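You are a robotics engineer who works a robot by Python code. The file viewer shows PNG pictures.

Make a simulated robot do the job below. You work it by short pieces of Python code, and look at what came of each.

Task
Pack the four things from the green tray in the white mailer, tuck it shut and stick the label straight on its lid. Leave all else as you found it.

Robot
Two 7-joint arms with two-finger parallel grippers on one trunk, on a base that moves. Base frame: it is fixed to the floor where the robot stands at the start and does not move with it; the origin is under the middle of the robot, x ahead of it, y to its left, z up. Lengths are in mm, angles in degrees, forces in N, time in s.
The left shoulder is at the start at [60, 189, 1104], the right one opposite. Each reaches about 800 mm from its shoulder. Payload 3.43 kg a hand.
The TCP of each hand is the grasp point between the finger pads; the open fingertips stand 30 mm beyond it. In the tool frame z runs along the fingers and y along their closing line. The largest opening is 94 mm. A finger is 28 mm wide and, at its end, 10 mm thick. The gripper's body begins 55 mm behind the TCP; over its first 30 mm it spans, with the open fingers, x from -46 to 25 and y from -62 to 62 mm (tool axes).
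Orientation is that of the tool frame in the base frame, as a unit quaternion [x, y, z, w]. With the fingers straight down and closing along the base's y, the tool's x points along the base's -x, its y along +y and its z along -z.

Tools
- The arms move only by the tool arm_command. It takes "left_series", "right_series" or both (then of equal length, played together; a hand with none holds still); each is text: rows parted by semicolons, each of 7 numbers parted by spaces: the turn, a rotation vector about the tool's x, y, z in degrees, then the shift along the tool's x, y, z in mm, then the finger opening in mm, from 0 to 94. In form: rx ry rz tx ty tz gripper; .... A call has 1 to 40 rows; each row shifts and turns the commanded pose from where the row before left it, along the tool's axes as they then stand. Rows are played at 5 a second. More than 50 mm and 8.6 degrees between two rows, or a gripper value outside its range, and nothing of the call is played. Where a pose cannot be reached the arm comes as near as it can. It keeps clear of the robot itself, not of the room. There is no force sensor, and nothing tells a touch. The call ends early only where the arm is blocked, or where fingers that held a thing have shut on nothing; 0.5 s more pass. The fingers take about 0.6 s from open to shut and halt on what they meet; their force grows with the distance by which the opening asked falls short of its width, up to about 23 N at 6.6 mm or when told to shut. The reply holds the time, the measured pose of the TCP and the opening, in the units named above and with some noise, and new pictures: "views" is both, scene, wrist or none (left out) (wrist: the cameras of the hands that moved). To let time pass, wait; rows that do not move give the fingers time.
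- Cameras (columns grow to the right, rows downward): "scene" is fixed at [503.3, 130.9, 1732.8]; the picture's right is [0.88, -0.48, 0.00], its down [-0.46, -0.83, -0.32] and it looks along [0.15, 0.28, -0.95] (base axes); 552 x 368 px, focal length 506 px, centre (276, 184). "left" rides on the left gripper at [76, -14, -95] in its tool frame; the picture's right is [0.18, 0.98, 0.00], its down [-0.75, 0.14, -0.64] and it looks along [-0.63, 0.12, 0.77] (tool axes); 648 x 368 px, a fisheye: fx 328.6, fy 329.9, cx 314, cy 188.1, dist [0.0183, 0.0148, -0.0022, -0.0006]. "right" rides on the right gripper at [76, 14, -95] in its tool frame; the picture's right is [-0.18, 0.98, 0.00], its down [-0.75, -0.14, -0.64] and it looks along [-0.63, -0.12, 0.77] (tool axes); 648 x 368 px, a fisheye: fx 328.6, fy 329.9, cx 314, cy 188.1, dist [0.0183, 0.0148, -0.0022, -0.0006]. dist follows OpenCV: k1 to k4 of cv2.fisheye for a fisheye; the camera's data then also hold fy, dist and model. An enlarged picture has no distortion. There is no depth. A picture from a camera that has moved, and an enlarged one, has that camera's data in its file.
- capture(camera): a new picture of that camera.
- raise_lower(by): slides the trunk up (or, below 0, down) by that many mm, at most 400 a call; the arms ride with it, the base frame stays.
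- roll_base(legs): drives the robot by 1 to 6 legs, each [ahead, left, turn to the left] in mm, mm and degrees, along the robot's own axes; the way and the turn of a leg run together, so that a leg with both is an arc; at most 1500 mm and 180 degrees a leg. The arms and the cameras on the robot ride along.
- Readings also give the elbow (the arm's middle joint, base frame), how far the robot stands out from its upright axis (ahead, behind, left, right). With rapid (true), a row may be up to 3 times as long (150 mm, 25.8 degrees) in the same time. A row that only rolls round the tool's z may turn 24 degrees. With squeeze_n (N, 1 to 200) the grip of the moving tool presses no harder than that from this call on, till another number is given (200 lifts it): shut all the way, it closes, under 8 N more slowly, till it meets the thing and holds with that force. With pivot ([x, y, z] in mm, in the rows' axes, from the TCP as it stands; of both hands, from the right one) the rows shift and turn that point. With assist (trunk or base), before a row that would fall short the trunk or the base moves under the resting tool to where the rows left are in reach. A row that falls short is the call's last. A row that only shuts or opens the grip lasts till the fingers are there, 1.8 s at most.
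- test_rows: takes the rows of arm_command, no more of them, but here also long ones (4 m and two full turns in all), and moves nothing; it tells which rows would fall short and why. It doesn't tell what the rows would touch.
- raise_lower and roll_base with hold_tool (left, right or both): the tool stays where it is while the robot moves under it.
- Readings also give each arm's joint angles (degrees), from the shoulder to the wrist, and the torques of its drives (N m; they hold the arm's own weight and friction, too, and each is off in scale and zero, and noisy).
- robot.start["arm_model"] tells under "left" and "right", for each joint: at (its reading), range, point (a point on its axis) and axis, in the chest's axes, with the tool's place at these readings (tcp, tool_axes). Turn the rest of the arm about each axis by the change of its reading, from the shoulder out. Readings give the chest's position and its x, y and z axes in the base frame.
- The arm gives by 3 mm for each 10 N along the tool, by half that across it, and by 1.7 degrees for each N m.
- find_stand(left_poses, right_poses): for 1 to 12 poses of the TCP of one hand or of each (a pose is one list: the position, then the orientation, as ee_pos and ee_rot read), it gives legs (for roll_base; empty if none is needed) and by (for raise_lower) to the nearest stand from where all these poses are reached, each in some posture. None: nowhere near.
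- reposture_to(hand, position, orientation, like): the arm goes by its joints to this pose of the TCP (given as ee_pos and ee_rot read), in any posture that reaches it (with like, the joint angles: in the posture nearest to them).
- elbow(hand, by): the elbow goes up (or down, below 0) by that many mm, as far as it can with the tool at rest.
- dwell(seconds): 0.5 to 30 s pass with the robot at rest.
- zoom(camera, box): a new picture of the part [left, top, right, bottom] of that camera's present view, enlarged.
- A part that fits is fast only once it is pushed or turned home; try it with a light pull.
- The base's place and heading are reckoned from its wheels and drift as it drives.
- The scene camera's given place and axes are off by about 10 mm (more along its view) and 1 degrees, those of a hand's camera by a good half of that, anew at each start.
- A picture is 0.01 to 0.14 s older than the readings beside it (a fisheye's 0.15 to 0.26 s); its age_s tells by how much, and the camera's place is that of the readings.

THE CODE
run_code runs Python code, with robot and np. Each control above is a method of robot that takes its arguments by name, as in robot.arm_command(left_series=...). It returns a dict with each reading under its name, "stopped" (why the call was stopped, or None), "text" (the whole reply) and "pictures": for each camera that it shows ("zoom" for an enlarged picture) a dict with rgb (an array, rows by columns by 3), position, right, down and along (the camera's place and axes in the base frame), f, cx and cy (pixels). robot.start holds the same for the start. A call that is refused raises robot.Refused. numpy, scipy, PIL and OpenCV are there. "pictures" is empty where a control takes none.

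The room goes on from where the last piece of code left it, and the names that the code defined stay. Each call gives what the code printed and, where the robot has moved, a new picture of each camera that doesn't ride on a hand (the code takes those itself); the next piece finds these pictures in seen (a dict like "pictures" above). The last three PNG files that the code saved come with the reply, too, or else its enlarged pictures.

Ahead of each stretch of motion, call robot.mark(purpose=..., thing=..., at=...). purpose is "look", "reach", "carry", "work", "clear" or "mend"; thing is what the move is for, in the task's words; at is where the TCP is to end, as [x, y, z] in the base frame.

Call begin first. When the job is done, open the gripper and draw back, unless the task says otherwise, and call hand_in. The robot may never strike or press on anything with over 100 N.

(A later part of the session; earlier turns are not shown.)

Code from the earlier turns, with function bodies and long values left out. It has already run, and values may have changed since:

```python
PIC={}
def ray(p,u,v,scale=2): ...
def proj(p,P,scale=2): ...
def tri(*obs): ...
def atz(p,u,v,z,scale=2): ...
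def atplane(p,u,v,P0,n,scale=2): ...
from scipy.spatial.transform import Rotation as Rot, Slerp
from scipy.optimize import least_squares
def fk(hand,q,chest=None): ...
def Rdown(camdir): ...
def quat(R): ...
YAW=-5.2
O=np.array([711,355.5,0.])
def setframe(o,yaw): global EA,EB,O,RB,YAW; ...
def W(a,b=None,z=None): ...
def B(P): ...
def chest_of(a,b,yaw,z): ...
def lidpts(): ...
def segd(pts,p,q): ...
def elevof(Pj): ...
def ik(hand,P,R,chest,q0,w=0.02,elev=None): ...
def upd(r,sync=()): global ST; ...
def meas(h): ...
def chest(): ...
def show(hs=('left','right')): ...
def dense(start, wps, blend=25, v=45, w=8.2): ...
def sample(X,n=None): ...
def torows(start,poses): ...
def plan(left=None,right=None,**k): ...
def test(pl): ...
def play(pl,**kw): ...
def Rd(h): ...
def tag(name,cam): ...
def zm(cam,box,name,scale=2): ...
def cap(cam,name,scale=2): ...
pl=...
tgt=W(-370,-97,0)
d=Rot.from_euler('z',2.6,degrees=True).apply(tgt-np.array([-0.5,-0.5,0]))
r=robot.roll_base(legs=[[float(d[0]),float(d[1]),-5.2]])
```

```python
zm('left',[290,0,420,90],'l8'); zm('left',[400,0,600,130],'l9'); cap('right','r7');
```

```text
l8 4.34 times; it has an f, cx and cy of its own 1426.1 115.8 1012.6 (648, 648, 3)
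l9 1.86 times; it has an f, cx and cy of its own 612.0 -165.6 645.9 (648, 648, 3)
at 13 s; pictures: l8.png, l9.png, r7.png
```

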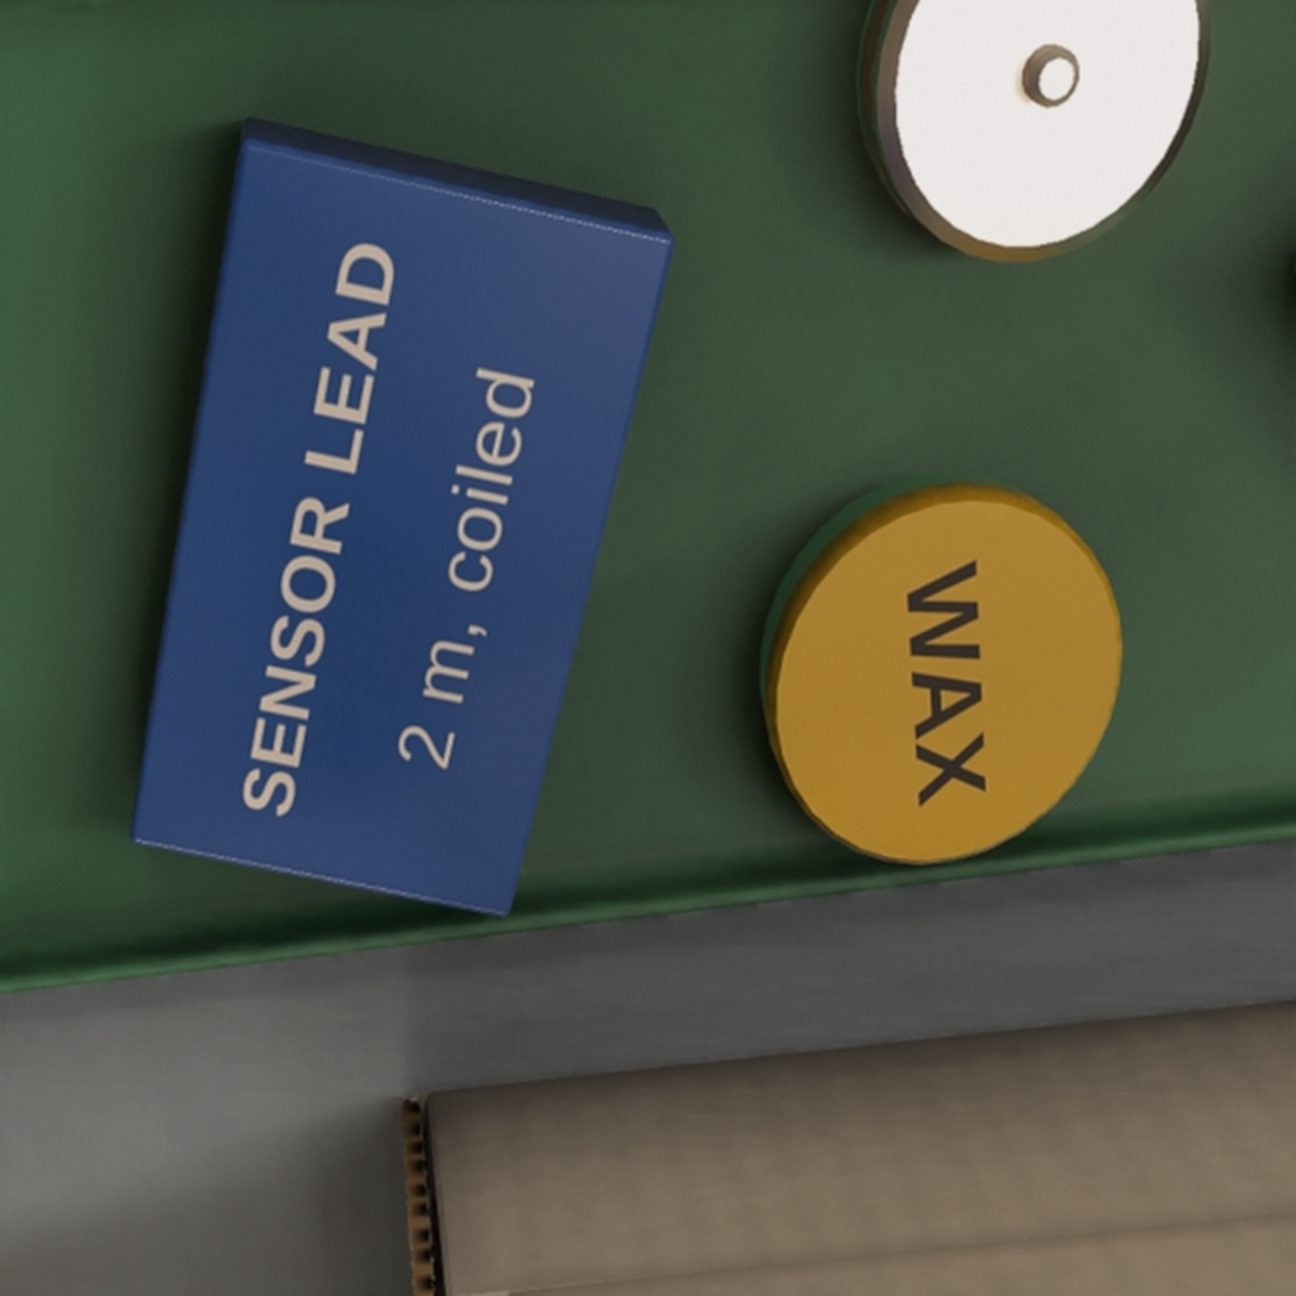

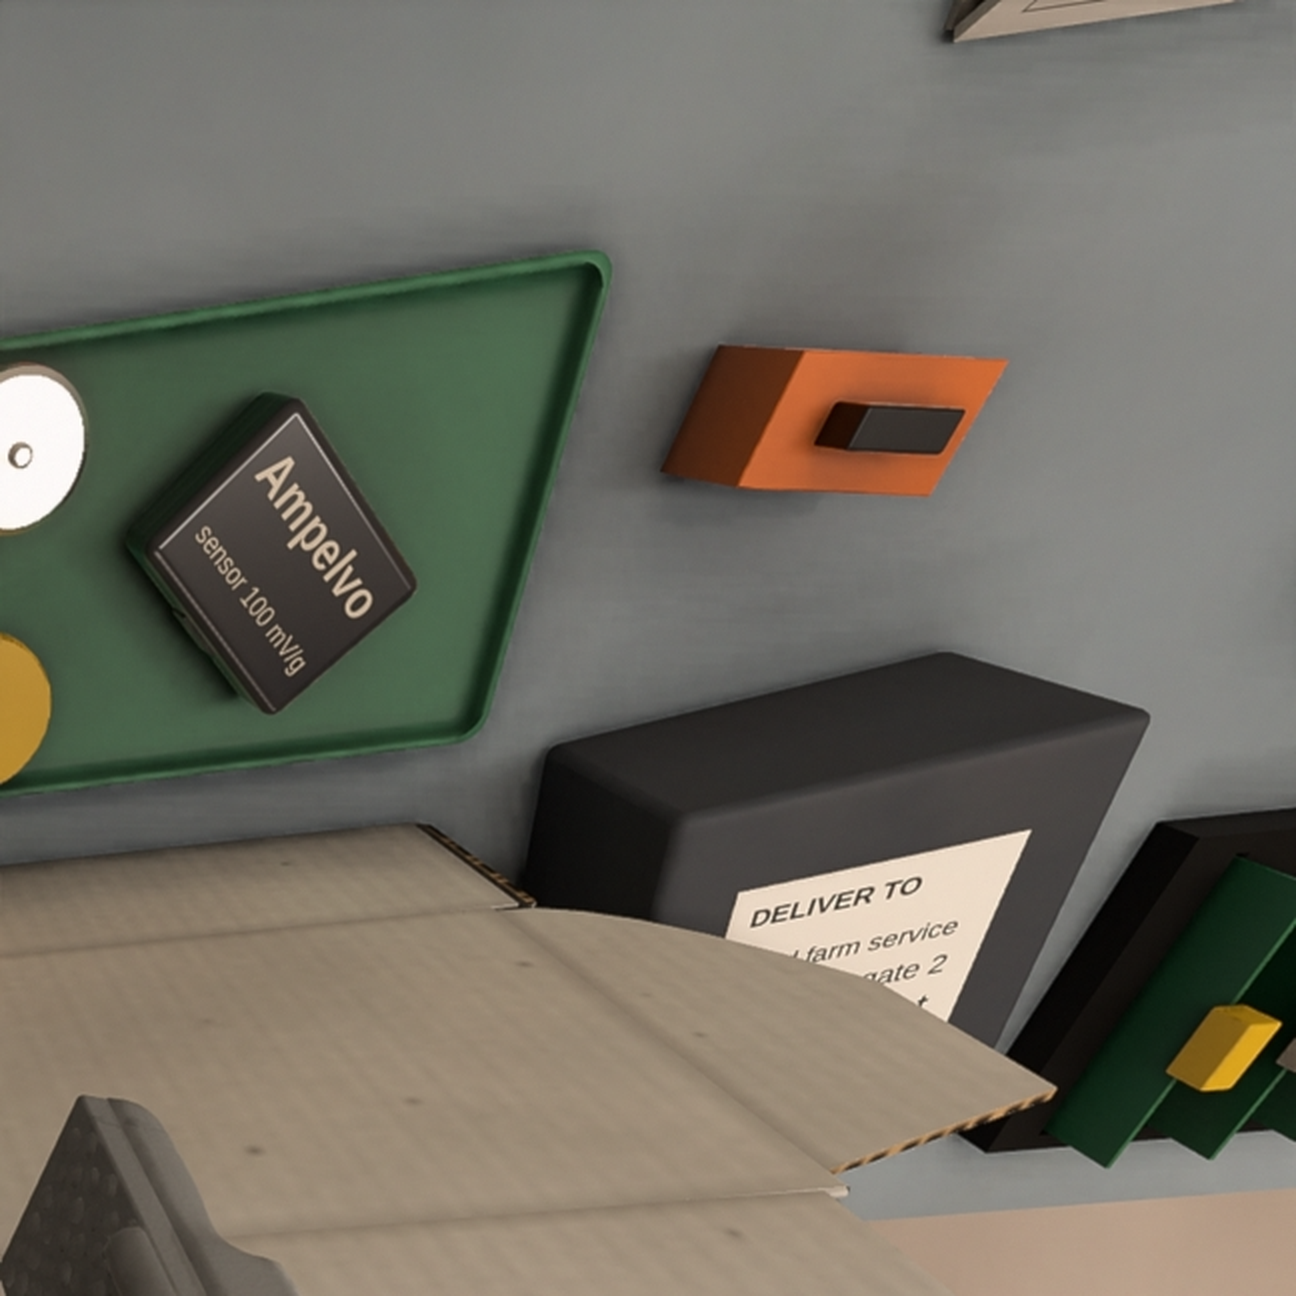

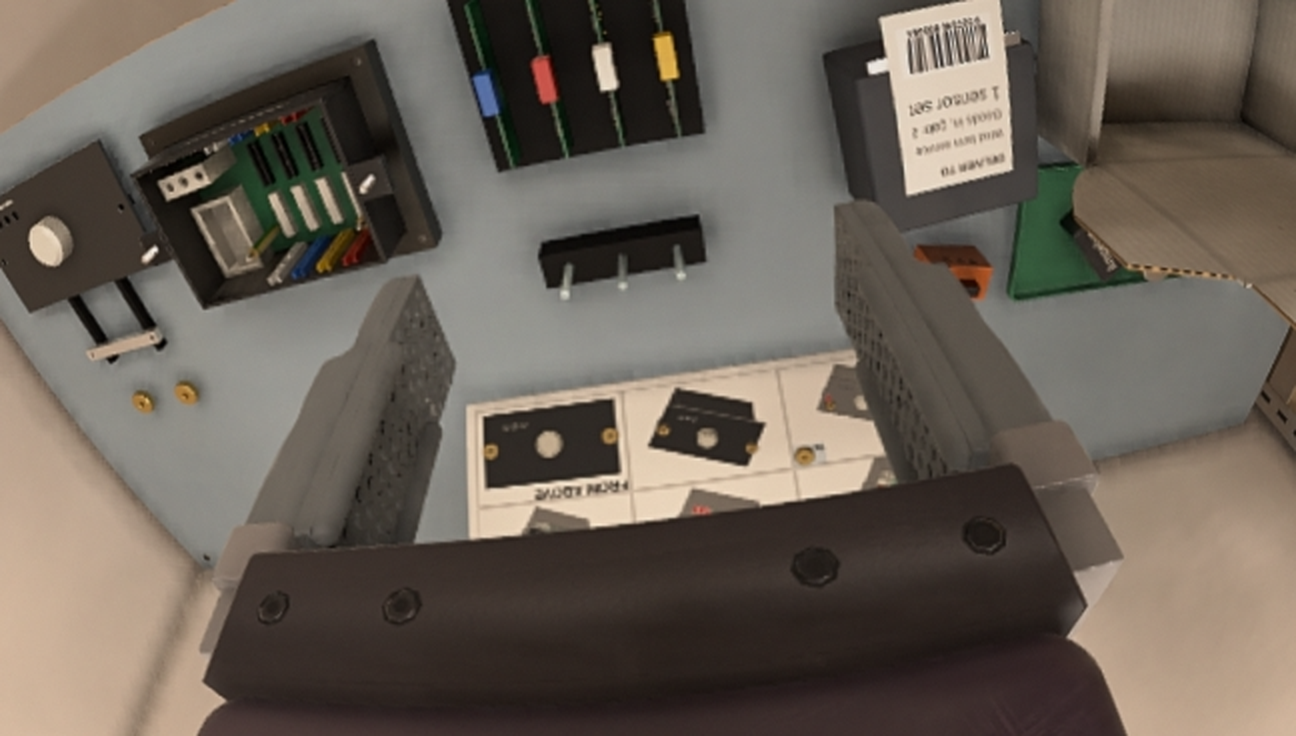

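```python
zm('right',[420,0,640,160],'r8'); zm('left',[270,70,440,250],'l10'); zm('scene',[320,0,420,66],'g4');
```

```text
r8 1.43 times; it has an f, cx and cy of its own 471.1 -157.6 576.2 (648, 648, 3)
l10 3.34 times; it has an f, cx and cy of its own 1096.3 170.5 429.4 (648, 648, 3)
g4 5.52 times; it has an f, cx and cy of its own 2790.6 -242.9 1015.7 (368, 552, 3)
at 13 s; pictures: r8.png, l10.png, g4.png
```

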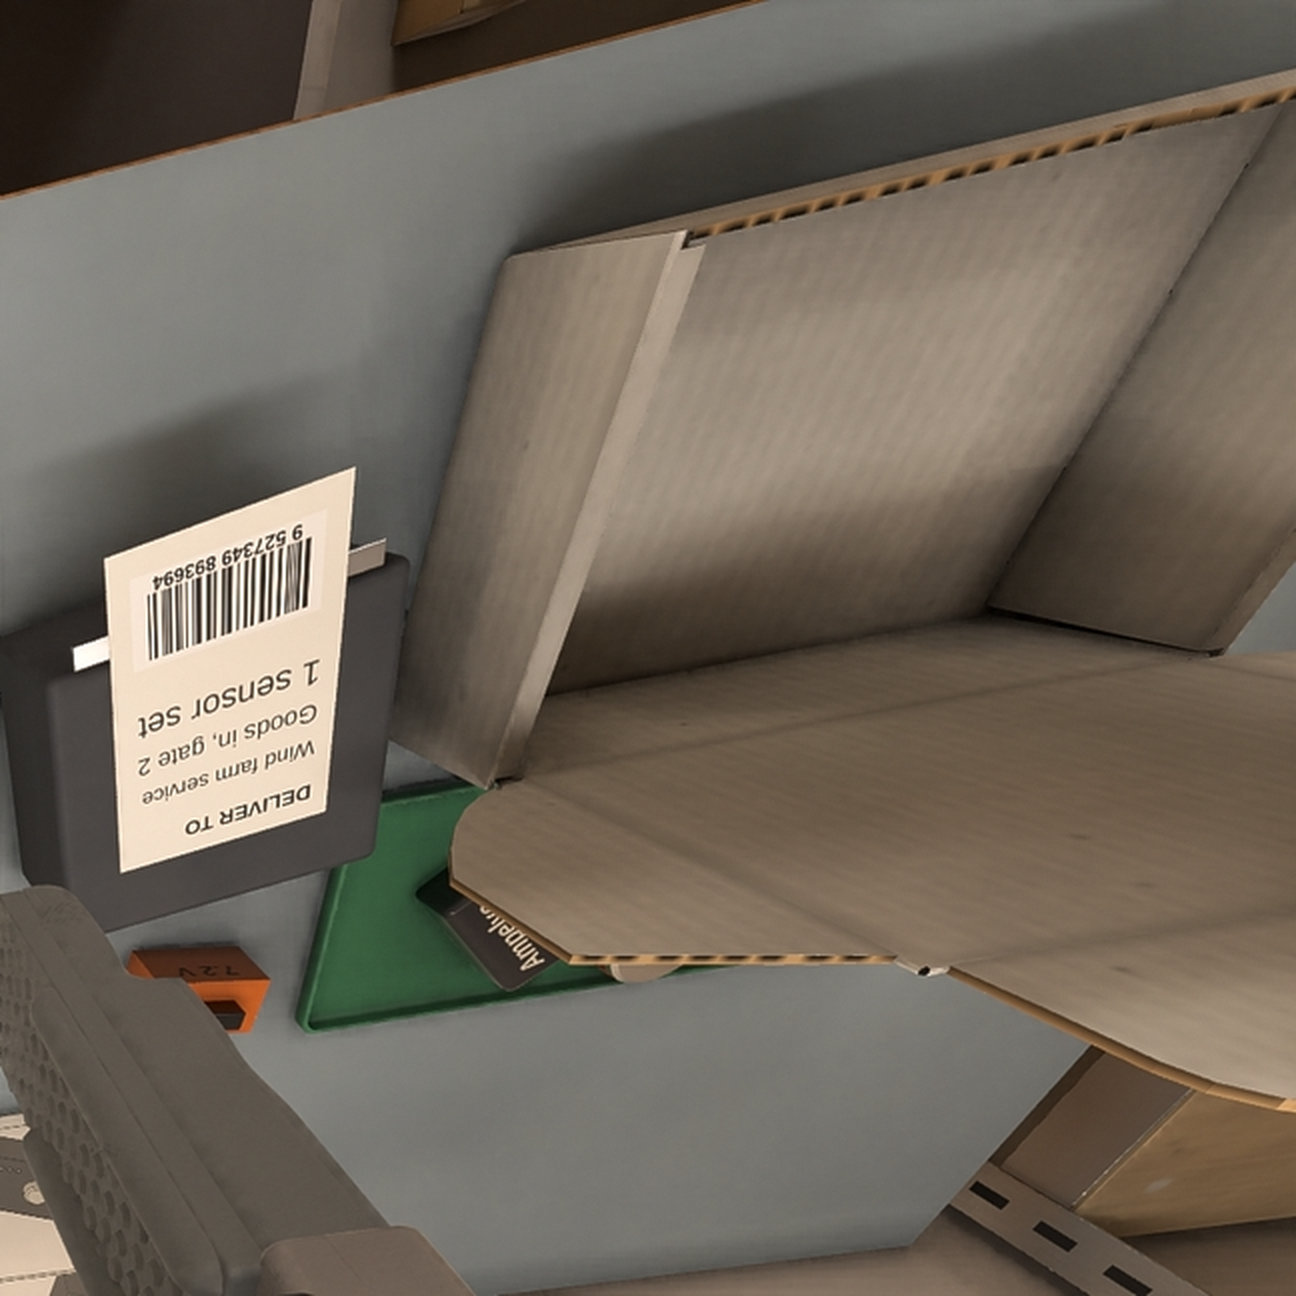

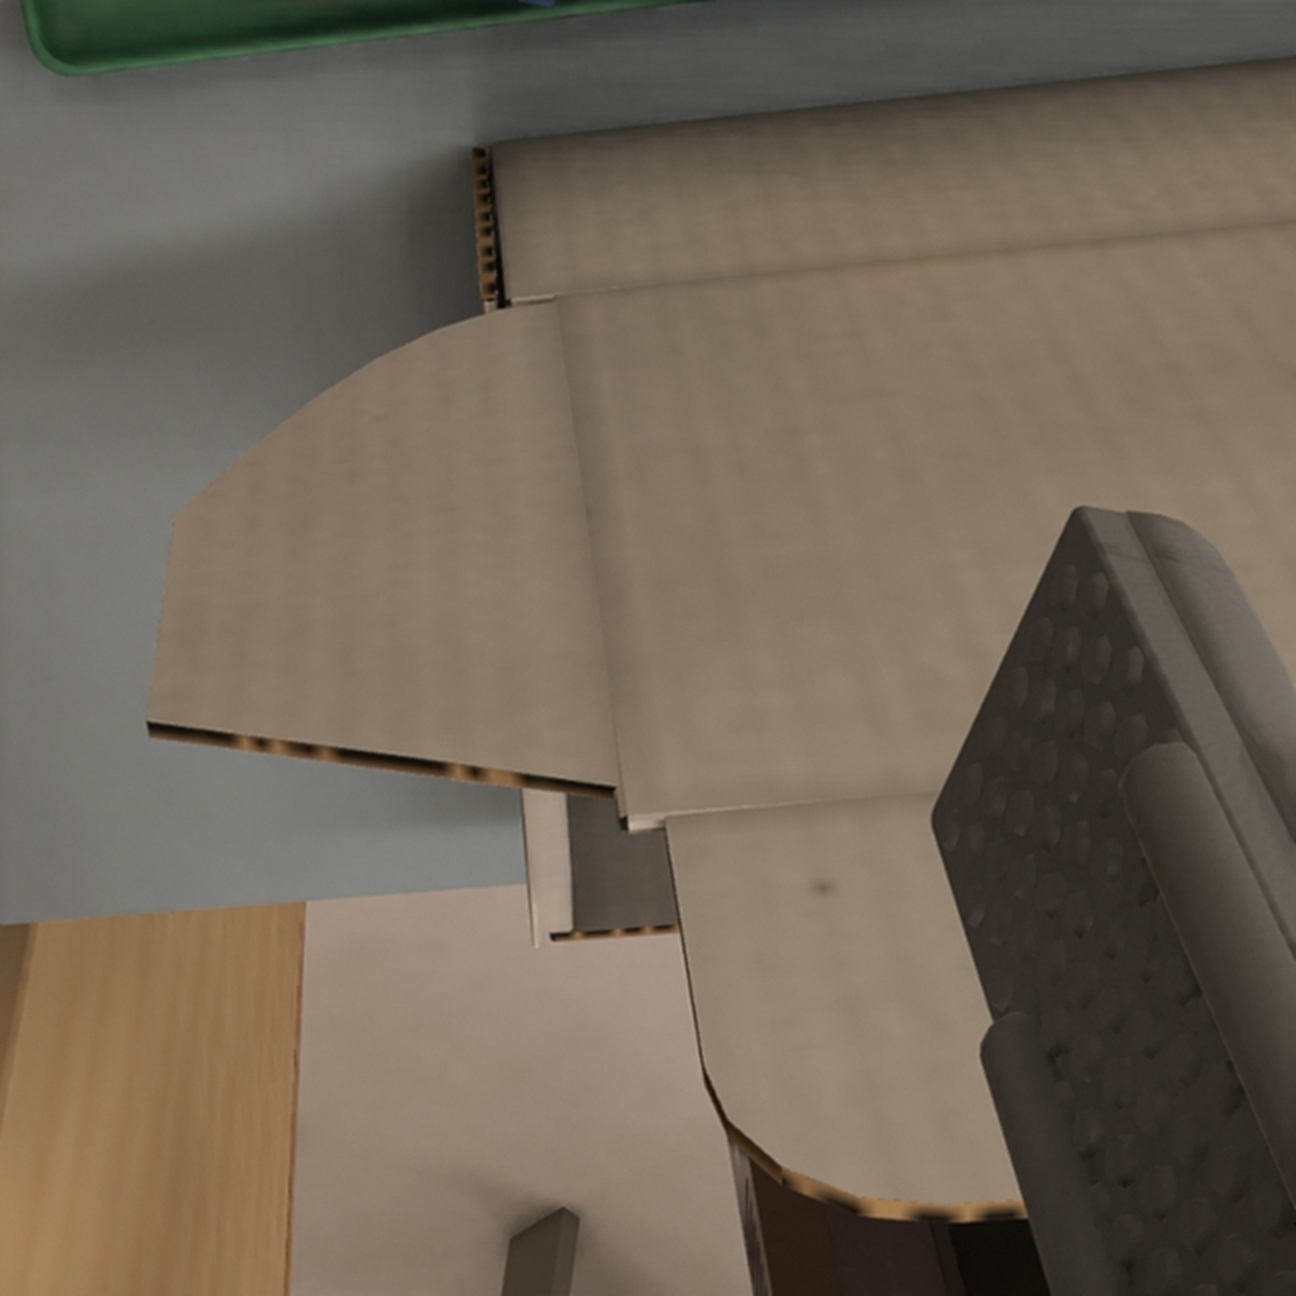

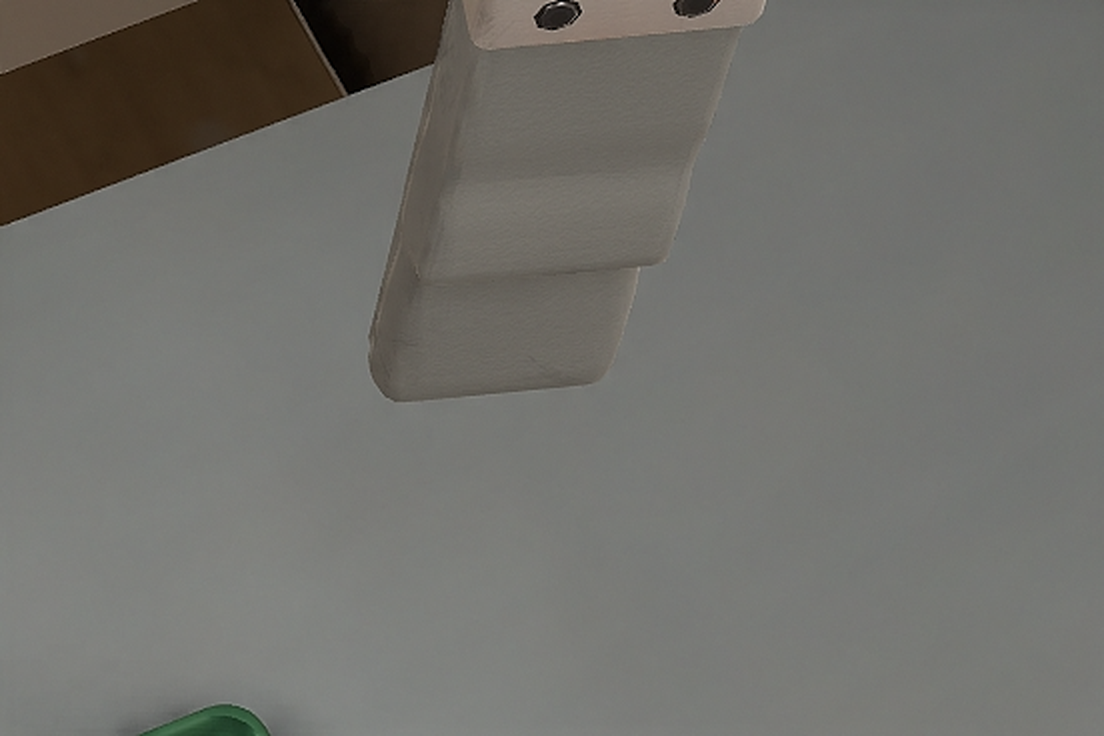

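```python
for n in PIC:
    if 'cam' not in PIC[n]: PIC[n]['cam']={'s':'scene','g':'scene','l':'left','r':'right'}[n[0]]
RAW={n:dict(p) for n,p in PIC.items()}
OLD={'l1','l2','l3','l4','l5','l6','r1','r2','r4','r5','r6'}
OBS={
'FLt':[('s1',78,399),('r1',1209,555),('l5',897,328),('r5',642,359),('l10',535,947)],
'FLb':[('r1',884,359),('l1',668,630),('l5',899,180),('r5',503,277)],
'BLti':[('s1',676,192),('r1',742,895),('l5',716,801),('r5',447,718),('r8',1209,650)],
'BLf':[('r1',557,702),('l5',725,632),('r5',347,618),('r8',986,607)],
'FRt':[('s2',183,592),('l2',792,544),('r8',677,231)],
'FRb':[('s2',186,632),('l2',972,341),('r8',507,257)],
'BRti':[('s2',791,281),('r8',521,777)],
'lab0':[('s5',181,393),('l2',477,589),('r6',794,289),('r8',355,467)],
'lab1':[('s5',362,684),('l2',122,558),('r6',315,387),('r8',105,558)],
'lab2':[('s5',580,138),('l2',688,850),('r6',846,834),('r8',325,840),('l9',738,893)],
'lab3':[('s5',767,412),('l2',405,828),('r6',419,912),('r8',121,871),('l9',1031,829)],
'dot':[('s1',410,303),('r1',896,753),('r5',510,565)],
'dot2':[('s3',197,388),('r1',969,1026),('l5',803,927),('r5',577,780)],
'dot3':[('s3',295,508),('r1',886,1158),('l5',591,976),('r5',487,846)],
'dot4':[('s3',321,294),('r5',665,1049)],
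'dotF':[('r1',581,444),('l1',386,625),('l5',497,121),('r5',265,327)],
'notchL':[('r1',699,591),('l5',422,215),('r5',303,393)],
'notchR':[('r1',598,598),('l5',321,188),('r5',237,399)],
'wLc':[('s3',141,212),('r1',1203,1117),('l5',926,1024),('r5',723,820)],
'wLt':[('s3',143,81),('r5',833,927),('l5',923,1202),('l10',149,737)],
'wLr':[('s3',270,260),('r5',690,990),('l10',614,798)],
'wRc':[('s2',972,467),('l2',545,1095),('r8',453,878),('r6',980,1090)],
'wRt':[('s2',1022,413),('r8',573,954),('l9',1052,1099)],
'wRr':[('s2',895,89),('r8',893,955),('l9',838,1177)],
'bat0':[('s6',667,488),('r6',855,1080),('l9',741,486)],
'bat1':[('s6',786,456),('r6',826,1184),('l9',805,350)],
'bat2':[('s6',867,678),('r6',570,1175),('l9',1008,360)],
'bat3':[('s6',744,711),('r6',594,1072),('l9',931,496)],
'batb':[('s6',630,520),('r6',822,968),('l9',662,471)],
'blu0':[('s3',672,397),('l8',245,142)],
'blu1':[('s3',704,582),('l8',673,238)],
'blu1b':[('s3',694,620),('l8',656,210)],
'blu2':[('l5',830,845),('l8',133,840)],
'stud':[('s4',461,200),('l8',1056,78),('l9',21,456)],
'senA':[('s4',540,428),('l9',265,487)],
'senO':[('s4',479,612),('l9',358,604)],
'tabFL':[('r5',1158,88),('l4',835,240),('l7',468,399),('s0',314.5,164.5)],
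}
TIPS=[('l1',285,72,1,-93.7),('l1',1240,247,1,93.7),('l1',1138,458,-1,93.7),('l5',232,60,1,-93.7),('l5',231,465,-1,-93.7),('l10',1078,506,1,81.4),('l10',931,822,-1,81.4),
('r2',368.5,260.5,1,-93.9),('r2',442.5,422.5,-1,-93.9),('r2',1106.5,132.5,1,93.9),('r2',1100.5,330.5,-1,93.9)]
def toolof(r,h): return (np.array(r[h+'_ee_pos'],float),Rot.from_quat(r[h+'_ee_rot']).as_matrix())
for n in ('l1','l2','l3'): RAW[n]['tool']=toolof(robot.start,'left')
for n in ('r1','r2'): RAW[n]['tool']=toolof(robot.start,'right')
CI={'scene':0,'left':6,'right':12}
def corr(n,x,p=None):
    p=dict(RAW[n] if p is None else p); c=x[CI[p['cam']]:CI[p['cam']]+6]
    M=np.stack([p['right'],p['down'],p['along']],1); pos=p['position']+M@c[:3]; M=M@Rot.from_rotvec(np.radians(c[3:])).as_matrix()
    if n in OLD:
        Z=Rot.from_euler('z',x[20],degrees=True).as_matrix(); t=np.array([x[18],x[19],0]); pos=Z@pos+t; M=Z@M
        if 'tool' in p: p['tool']=(Z@p['tool'][0]+t,Z@p['tool'][1])
    p.update(position=pos,right=M[:,0],down=M[:,1],along=M[:,2]); return p
def bundle(verbose=True):
    global CAL,PT
    names=list(OBS); x0=np.concatenate([np.zeros(23)]+[tri(*[(RAW[o[0]],o[1],o[2]) for o in OBS[n]])[0] for n in names])
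    used={o[0] for n in names for o in OBS[n]}|{t[0] for t in TIPS}
    def loc(o):
        p=RAW[o[0]]; d=ray(p,o[1],o[2])[1]; return np.linalg.solve(np.stack([p['right'],p['down'],p['along']],1),d)
    L={o[:3]:loc(o) for o in [o for n in names for o in OBS[n]]+TIPS}
    def res(C,o,P):
        p=C[o[0]]; d=L[o[:3]]; v=P-p['position']; return np.cross([v@p['right'],v@p['down'],v@p['along']],d)
    def f(x):
        C={n:corr(n,x) for n in used}; r=[]
        for i,n in enumerate(names):
            for o in OBS[n]: r.append(res(C,o,x[23+3*i:26+3*i])/0.8)
        for t in TIPS:
            P,R=C[t[0]]['tool']; r.append(res(C,t,P+R@np.array([t[3]*(13.5+x[21]),t[4]/2,30+x[22]]))/0.5)
        r.append(x[:23]/np.array([8,8,12,.8,.8,.8]+[4,4,6,.5,.5,.5]*2+[6,6,.6,1,.5]))
        return np.concatenate(r)
    s=least_squares(f,x0,loss='soft_l1',f_scale=1.5); CAL=s.x[:23]; PT={n:s.x[23+3*i:26+3*i] for i,n in enumerate(names)}
    for n in RAW: PIC[n]=corr(n,CAL)
    print('cal',CAL.round(2),'cost',s.cost)
    if verbose:
        for n in names: print(n,B(PT[n]),tri(*OBS[n])[1])
np.set_printoptions(suppress=True,linewidth=160)
bundle()
def tag(name,cam):
    PIC[name]['cam']=cam
    if cam!='scene': PIC[name]['tool']=meas(cam)
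    RAW[name]=dict(PIC[name]); PIC[name]=corr(name,CAL)
```

```text
cal [ -0.65   4.33 -13.77  -0.33   0.05   0.1   -4.57  -1.7   -1.85   0.29  -0.26  -0.58  -2.4   -0.35  -0.6    0.3    0.46   0.13  -2.15   6.09  -0.37   0.42
   0.  ] cost 132.65756899980826
FLt [-157.8  107.8  931.3] [0.6, 0.6, 0.0, 0.3, 0.2]
FLb [-156.8  108.1  856.7] [0.5, 1.1, 0.8, 0.6]
BLti [ -6.3  99.9 931.9] [0.7, 1.2, 0.8, 0.3, 1.0]
BLf [ -8.5  97.1 862.1] [1.2, 1.0, 0.5, 0.1]
FRt [-157.4 -130.9  930.4] [0.6, 0.9, 0.3]
FRb [-157.5 -129.3  857.4] [0.6, 0.3, 0.3]
BRti [  -6.6 -123.4  935.9] [0.3, 0.3]
lab0 [-117.5 -206.1  929.9] [0.2, 0.1, 0.5, 0.3]
lab1 [-106.8 -281.6  929.9] [0.3, 0.5, 0.5, 0.4]
lab2 [  -4.7 -190.3  931.6] [2.4, 2.6, 2.4, 8.7, 2.8]
lab3 [   5.6 -265.6  931.3] [0.5, 1.1, 0.6, 0.1, 1.0]
dot [-75.5 100.1 927.5] [0.1, 0.4, 0.4]
dot2 [ -4.8 126.2 971. ] [0.2, 0.8, 0.5, 0.4]
dot3 [  -4.9   74.9 1002.6] [0.0, 0.8, 0.6, 0.2]
dot4 [  -4.5   73.6 1097.4] [0.0, 0.0]
dotF [-157.1   10.5  881. ] [3.4, 15.4, 13.1, 3.5]
notchL [-156.1   -0.8  930.7] [0.6, 0.2, 0.3]
notchR [-156.3  -23.1  930.8] [0.3, 0.2, 0.3]
wLc [ -4.5 159.9 996.5] [0.1, 1.0, 0.8, 1.2]
wLt [  -4.5  158.7 1052.2] [0.4, 0.9, 0.3, 0.7]
wLr [  -4.4   96.7 1074.6] [0.3, 0.1, 0.4]
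wRc [  -3.4 -181.9  995.5] [0.5, 0.5, 0.4, 0.7]
wRt [  -5.  -182.2 1052. ] [0.5, 0.6, 0.5]
wRr [  -4.6 -120.7 1074.9] [0.7, 0.7, 0.5]
bat0 [  95.5 -173.5  892.5] [0.6, 0.6, 0.5]
bat1 [ 124.9 -177.5  892.3] [0.1, 0.2, 0.1]
bat2 [ 116.8 -230.7  892.1] [0.1, 0.1, 0.2]
bat3 [  87.1 -226.3  892.5] [0.5, 0.3, 0.3]
batb [  95.5 -173.2  857.8] [0.1, 0.2, 0.2]
blu0 [127.9 117.7 881.9] [0.3, 0.3]
blu1 [111.9  66.4 883. ] [0.2, 0.2]
blu1b [112.3  66.1 860.8] [0.1, 0.1]
blu2 [ 47.5 142.8 881.5] [0.1, 0.1]
stud [123.6  20.7 883.9] [0.2, 0.2, 0.3]
senA [110.1 -43.9 894. ] [0.0, 0.0]
senO [ 76.6 -78.5 888.7] [0.1, 0.1]
tabFL [-203.1  306.9  854.4] [2.8, 4.0, 0.9, 1.5]
at 13 s; pictures: none, as the robot has not moved
```

```python
OBS.pop('dotF'); OBS.pop('tabFL'); OBS['lab2']=[o for o in OBS['lab2'] if o[0]!='r8']
bundle(False)
d=(PT['FLt']-PT['FRt'])+(PT['wLt']-PT['wRt']); yaw=np.degrees(np.arctan2(-d[0],d[1]))
setframe((PT['wLt']+PT['wRt']+PT['wLr']+PT['wRr'])/4,yaw); print(O,YAW)
for n in PT: print(n,B(PT[n]),end='; ')
print()
def Bz(p,u,v,z): return B(atz(p,u,v,z))
def Ba(p,u,v,a): return B(atplane(p,u,v,W(a,0,0),EA))
def Bb(p,u,v,b): return B(atplane(p,u,v,W(0,b,0),EB))
def rect(p,uv,z):
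    c=np.array([Bz(p,u,v,z) for u,v in uv]); e1=(c[1]-c[0]+c[2]-c[3])/2; e2=(c[3]-c[0]+c[2]-c[1])/2
    print('centre',c.mean(0).round(1),'e1 %.1f @%.1f'%(np.linalg.norm(e1),np.degrees(np.arctan2(e1[1],e1[0]))),'e2 %.1f @%.1f'%(np.linalg.norm(e2),np.degrees(np.arctan2(e2[1],e2[0]))),c[:,:2].tolist()); return c
def circ(p,uv,z):
    c=np.array([Bz(p,u,v,z) for u,v in uv])[:,:2]; s=np.linalg.lstsq(np.c_[2*c,np.ones(len(c))],(c**2).sum(1),rcond=None)[0]; print('circle',s[:2].round(1),'d %.1f'%(2*np.sqrt(s[2]+s[0]**2+s[1]**2)))
rect('l8',[(245,142),(673,238),(508,917),(133,840)],882)
print('sensor corners',B(tri(('s4',622,430),('l9',297,395))[0]),B(tri(('s4',519,680),('l9',420,586))[0]),B(tri(('s4',434,356),('l9',143,553))[0]))
rect('l9',[(297,395),(420,586),(270,719),(143,553)],889)
for z in (875,880,885): circ('l8',[(960,484),(1122,650),(930,864),(768,700),(840,535),(1060,800)],z)
circ('l8',[(1015,263),(878,100),(1210,30),(1150,195),(915,220)],878)
circ('s4',[(378,212),(535,212),(460,140),(455,285)],878)
print('flap',[Ba('l10',u,v,3) for u,v in [(665,817),(622,818),(706,1070),(729,1122),(785,1168),(860,1198),(1000,1203),(557,297)]])
print('tray',B(tri(('s6',752,283),('l9',603,258),('r8',303,1030))[0]))
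show()
```

```text
cal [  0.18   6.19 -14.05  -0.18  -0.01   0.14  -4.42  -1.68  -1.56   0.3   -0.29  -0.63  -2.47  -0.32  -0.56   0.31   0.48   0.17  -2.36   6.39  -0.38   0.39
   0.  ] cost 40.240068202853024
[705.45052386 344.22374881   0.        ] -5.2046662800953465
FLt [-153.2  119.8  931.5]; FLb [-152.5  119.9  857.1]; BLti [ -1.7 112.  932.1]; BLf [ -4.  109.  862.4]; FRt [-152.8 -118.8  930.4]; FRb [-152.9 -117.2  857.5]; BRti [  -2.1 -111.5  936.1]; lab0 [-113.  -194.1  929.9]; lab1 [-102.3 -269.6  929.9]; lab2 [  -0.7 -178.2  931.2]; lab3 [  10.2 -253.5  931.2]; dot [-70.9 112.3 927.6]; dot2 [ -0.3 138.1 971.2]; dot3 [  -0.3   86.9 1002.8]; dot4 [   0.1   85.5 1097.6]; notchL [-151.8   11.   931. ]; notchR [-151.9  -11.2  931.1]; wLc [  0.1 171.9 996.7]; wLt [   0.   170.6 1052.3]; wLr [   0.3  108.5 1074.8]; wRc [   1.2 -169.9  995.5]; wRt [  -0.4 -170.4 1051.8]; wRr [   0.1 -108.8 1074.8]; bat0 [ 100.  -161.4  892.3]; bat1 [ 129.5 -165.4  892.1]; bat2 [ 121.3 -218.6  891.8]; bat3 [  91.7 -214.2  892.3]; batb [ 100.  -161.1  857.7]; blu0 [132.4 129.7 882.9]; blu1 [116.4  78.5 883.7]; blu1b [116.8  78.1 861.5]; blu2 [ 51.9 154.6 881.4]; stud [128.1  32.8 884.4]; senA [114.6 -31.8 894.1]; senO [ 81.2 -66.4 888.8]; 
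centre [ 84.  116.4 882. ] e1 54.2 @-107.2 e2 84.0 @162.9 [[132.1, 129.9], [116.2, 78.1], [35.8, 102.8], [52.0, 154.6]]
sensor corners [134.4 -38.7 888.3] [ 83.2 -84.8 885.3] [101.4  -2.7 887.9]
centre [ 92.8 -42.5 889. ] e1 67.2 @-138.2 e2 48.7 @132.0 [[134.2, -38.2], [83.9, -83.0], [51.5, -46.8], [101.4, -2.1]]
circle [58.8 41.3] d 48.7
circle [60.2 42.2] d 48.1
circle [61.5 43.2] d 47.5
circle [127.8  32.9] d 39.7
circle [128.1  32.2] d 39.8
flap [array([   3. ,  103. , 1083.2]), array([   3. ,  108.3, 1082.7]), array([   3. ,  103. , 1127.5]), array([   3. ,  101.5, 1135.4]), array([   3. ,   96.6, 1142.4]), array([   3. ,   89.7, 1147.1]), array([   3. ,   76.3, 1148.9]), array([  3. , 107.1, 934.5])]
tray [ 153.2 -121.9  866. ]
t 12.8 stopped None base [332.8, 295.5, -5.7] chest [-362.8  -81.  1383.5]
left B [  95.1  126.2 1202.9] err [0. 0. 0.] [0. 0. 0.] open 81.4 q [3.0, 21.0, 31.7, 89.6, -0.3, 37.5, 160.2] elev 52 tq [-0.01, -13.62, -8.31, -3.41, -0.02, -0.05, 0.05]
right B [ -97.7 -412.9 1199.5] err [0. 0. 0.] [0. 0. 0.] open 93.9 q [34.1, 3.4, 32.5, 125.2, -0.2, 18.9, -33.9] elev 71 tq [-0.87, -8.3, -6.4, -2.05, 0.09, -0.06, 0.03]
at 13 s; pictures: none, as the robot has not moved
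```

```python
P0,R0=PIC['l1']['tool']
for z in (1130,1150,1170):
    print(z,[((atz('g2',u,v,z)-P0)@R0).round(0) for u,v in [(440,35),(497,175)]])
def wp(a,b,z,R,g,v=None):
    w=[W(a,b,z),Rd(R) if np.isscalar(R) else R,g]
    return w+[v] if v else w
def mark(p,t,a,b,z): robot.mark(purpose=p,thing=t,at=W(a,b,z).round().tolist())
mark('reach','blue lead pack in the green tray',84,116.4,895)
pl=plan(left=[wp(84,116.4,985,-17.1,70)],blend=20); play(pl); cap('left','l11');
```

```text
1130 [array([-49.,   9., -98.]), array([-48., -19., -98.])]
1150 [array([ -52.,   -2., -118.]), array([ -50.,  -29., -118.])]
1170 [array([ -54.,  -13., -138.]), array([ -53.,  -40., -138.])]
t 14.5 stopped None base [332.7, 295.5, -5.7] chest [-363.2  -81.4 1383.5]
left B [ 84.1 117.  984.6] err [ 0.1  0.6 -0.4] [ 0.   0.3 -0.3] open 70.8 q [1.7, 52.1, 39.7, 72.9, -0.1, 15.6, 161.5] elev 75 tq [0.0, -15.87, -6.96, -1.92, 0.06, -0.03, 0.04]
at 14 s; pictures: scene, l11.png
```

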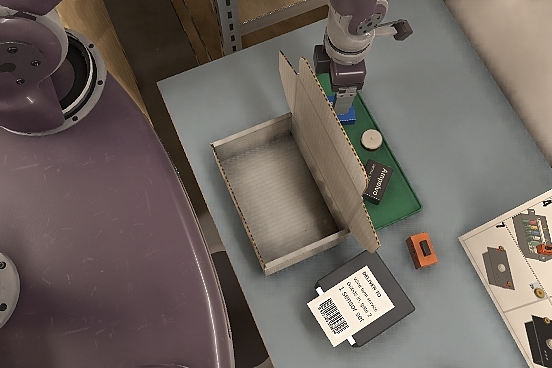

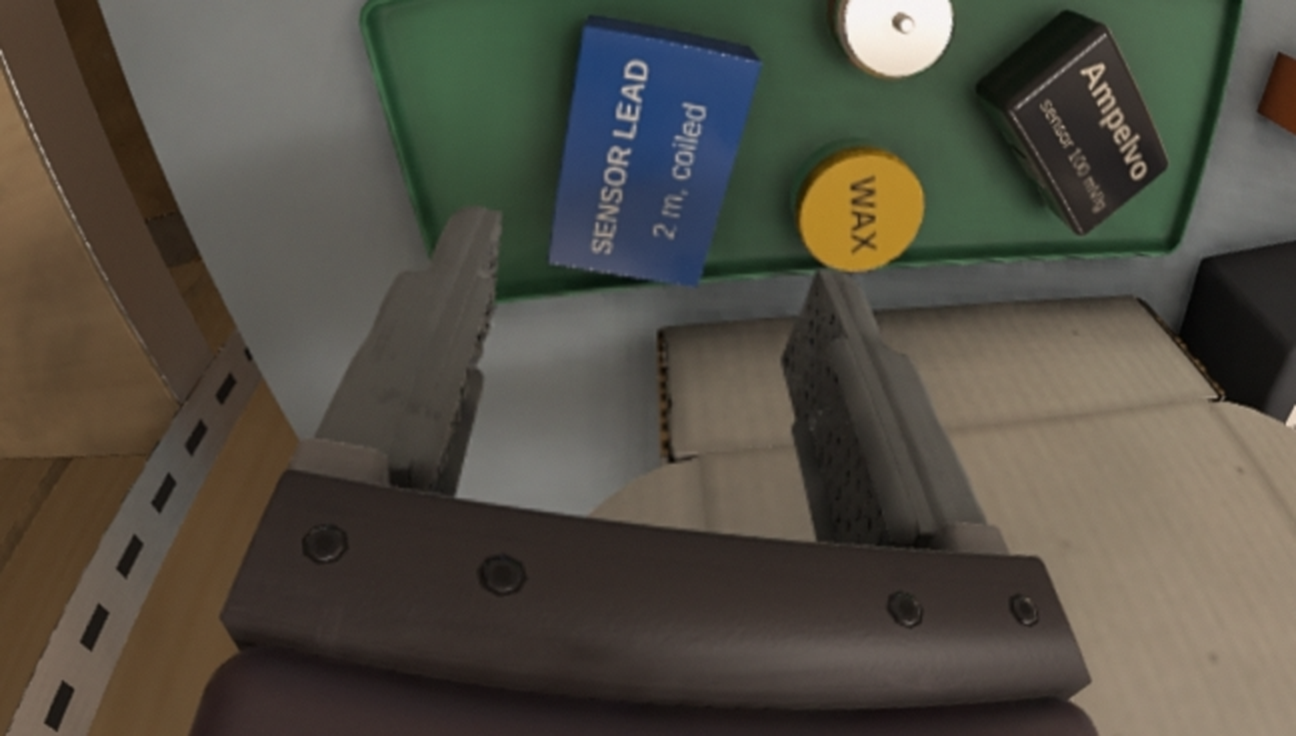

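```python
zm('left',[265,0,480,150],'l12'); zm('left',[470,0,600,130],'l13');
rect('l11',[(583,27),(762,62),(697,287),(549,263)],882);
```

```text
l12 2.51 times; it has an f, cx and cy of its own 824.1 137.9 659.7 (648, 648, 3)
l13 2.43 times; it has an f, cx and cy of its own 797.4 -412.0 747.4 (648, 648, 3)
centre [ 86.8 115.3 882. ] e1 53.2 @-106.7 e2 81.7 @163.1 [[133.6, 129.2], [118.2, 77.7], [40.1, 102.0], [55.3, 152.4]]
at 14 s; pictures: l12.png, l13.png
```

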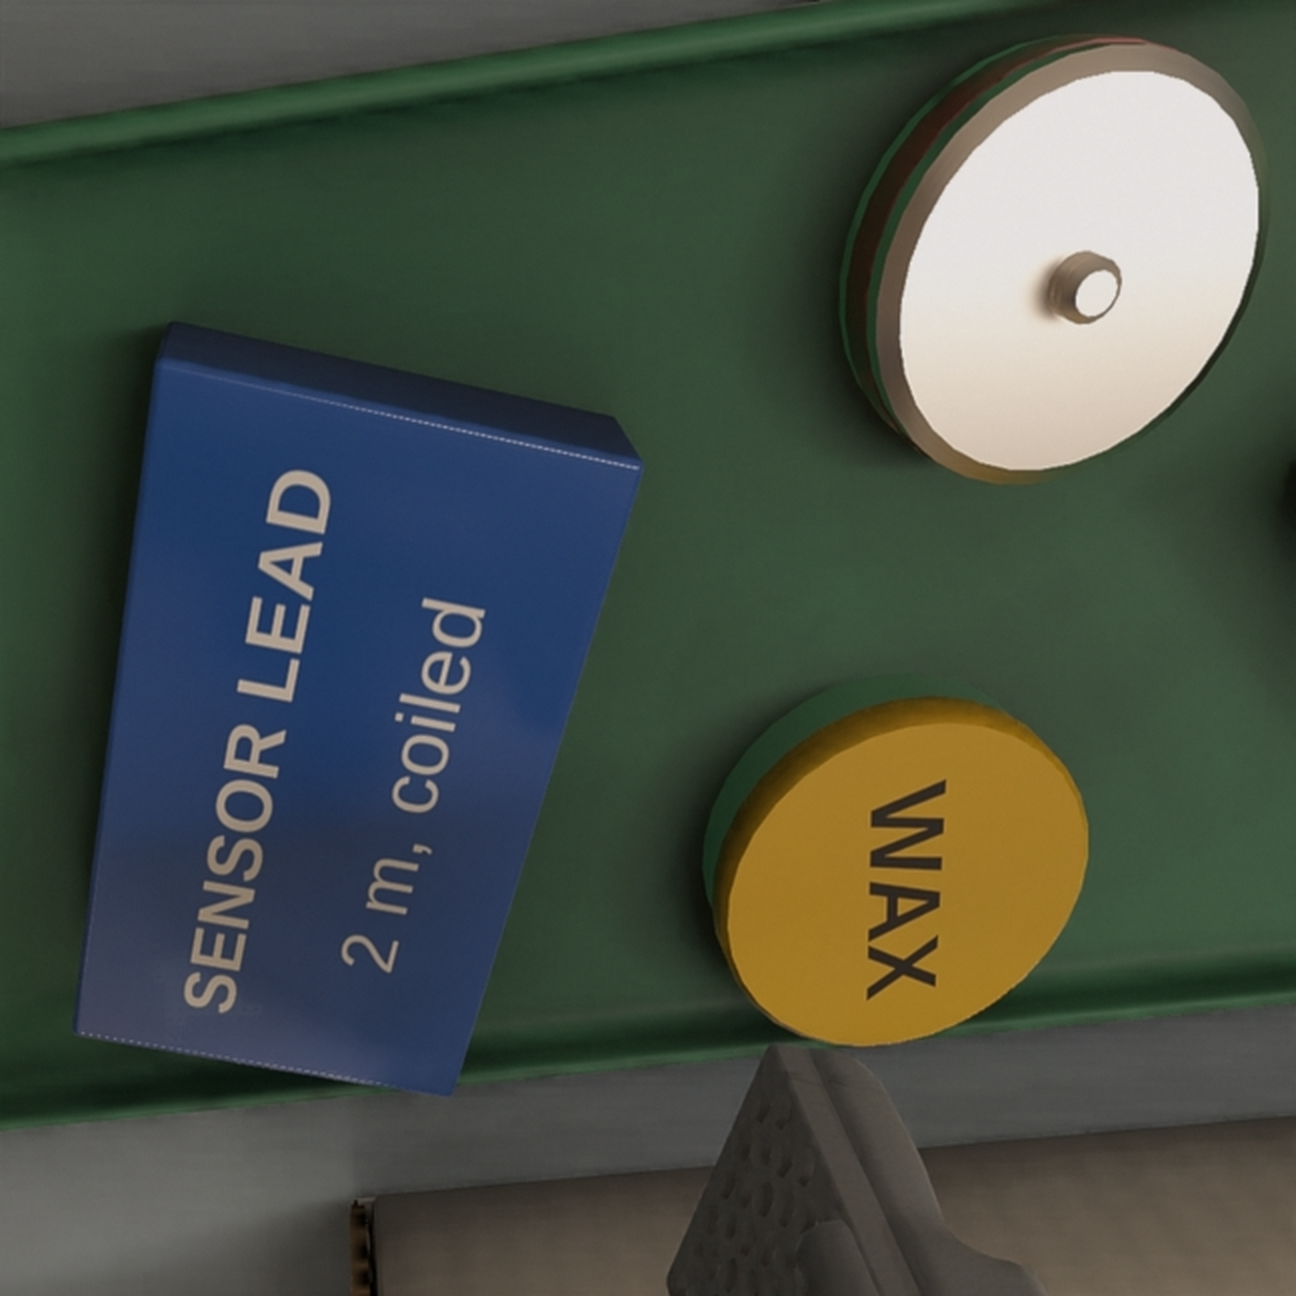

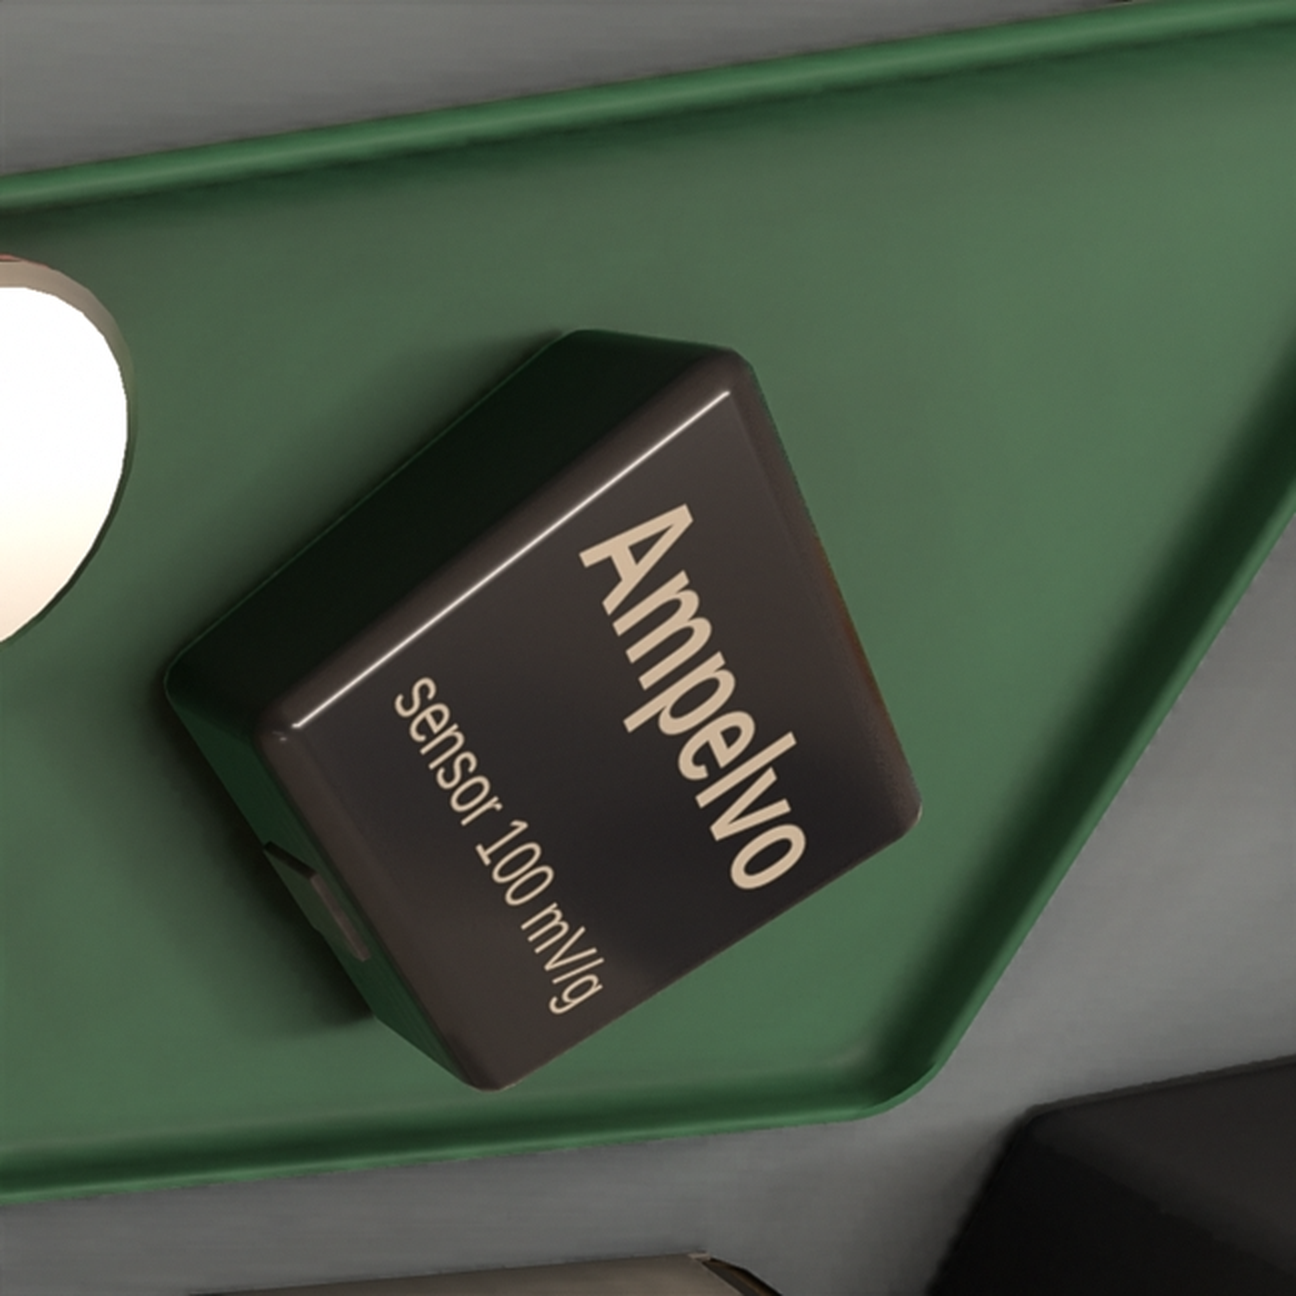

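```python
OBS['blu0'].append(('l12',160,361)); OBS['blu1'].append(('l12',641,463)); OBS['blu1b'].append(('l12',614,416)); OBS['blu2'].append(('l12',75,1034))
OBS['blu3']=[('l8',508,917),('l12',452,1096)]; OBS['blu0b']=[('l8',248,118),('l12',172,322)]
OBS['stud'].append(('l12',1097,293)); OBS['senA']=[('s4',540,428),('l9',256,477),('l13',580,553)]; OBS['senO'].append(('l13',768,871))
OBS['waxW']=[('l8',976,561),('l12',946,779)]; OBS['waxX']=[('l8',919,806),('l12',867,1000)]
OBS['BLb']=[('l8',403,1099),('l10',472,147),('l12',352,1200)]
bundle(False)
for n in ['blu0','blu1','blu2','blu3','blu0b','blu1b','stud','senA','senO','waxW','waxX','BLb','FLb','FRb','FLt','FRt','wLt','wRt','lab0','lab3']: print(n,B(PT[n]),tri(*OBS[n])[1])
zw=PT['waxW'][2]
circ('l12',[(960,722),(1088,850),(870,1046),(728,915),(800,780),(1020,990)],zw)
circ('l12',[(1120,70),(1259,200),(1020,470),(901,320),(970,150),(1190,390)],879)
rect('l13',[(745,345),(925,822),(483,1100),(258,725)],PT['senO'][2]-1.5);
```

```text
cal [ -1.34   4.13 -13.15  -0.37   0.1    0.18  -4.4   -1.18  -1.34   0.47  -0.32  -0.58  -2.23  -0.26  -0.37   0.36   0.41   0.09  -2.49   7.12  -0.45   0.35
   0.01] cost 48.95045381657911
blu0 [133.  129.1 880. ] [0.2, 0.8, 0.7]
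blu1 [117.1  77.9 880.6] [0.4, 0.3, 0.7]
blu2 [ 52.6 154.1 878.4] [0.2, 1.0, 1.0]
blu3 [ 32.8 101.8 870.9] [0.5, 0.5]
blu0b [131.6 129.7 843.9] [0.2, 0.2]
blu1b [117.5  77.6 858.4] [0.1, 0.4, 0.5]
stud [128.6  32.2 882. ] [0.1, 0.3, 0.4, 0.3]
senA [117.2 -31.3 885.8] [0.3, 0.9, 0.8]
senO [ 81.2 -67.  886.4] [0.3, 0.4, 0.5]
waxW [ 73.4  36.3 870.5] [0.5, 0.5]
waxX [ 42.   42.7 870.3] [0.5, 0.5]
BLb [ -2.8 119.3 845.1] [0.3, 0.5, 0.8]
FLb [-152.7  119.4  856.2] [0.5, 1.2, 0.9, 0.7]
FRb [-153.2 -117.7  856.7] [0.6, 0.4, 0.3]
FLt [-153.1  119.6  930.1] [0.7, 0.7, 0.4, 0.3, 0.4]
FRt [-153.1 -119.2  929.7] [0.8, 1.1, 0.4]
wLt [   0.   170.2 1051.1] [0.2, 1.0, 0.2, 1.2]
wRt [  -0.6 -170.6 1051.2] [0.3, 0.6, 0.6]
lab0 [-113.3 -194.5  929.2] [0.3, 0.2, 0.5, 0.4]
lab3 [  10.  -254.1  930.3] [0.3, 1.0, 0.6, 0.3, 0.8]
circle [57.8 39. ] d 47.2
circle [129.5  33.2] d 35.4
centre [ 94.  -42.9 884.9] e1 66.4 @-139.3 e2 47.7 @130.3 [[134.6, -39.4], [84.4, -82.8], [53.4, -46.3], [103.8, -3.1]]
at 14 s; pictures: none, as the robot has not moved
```

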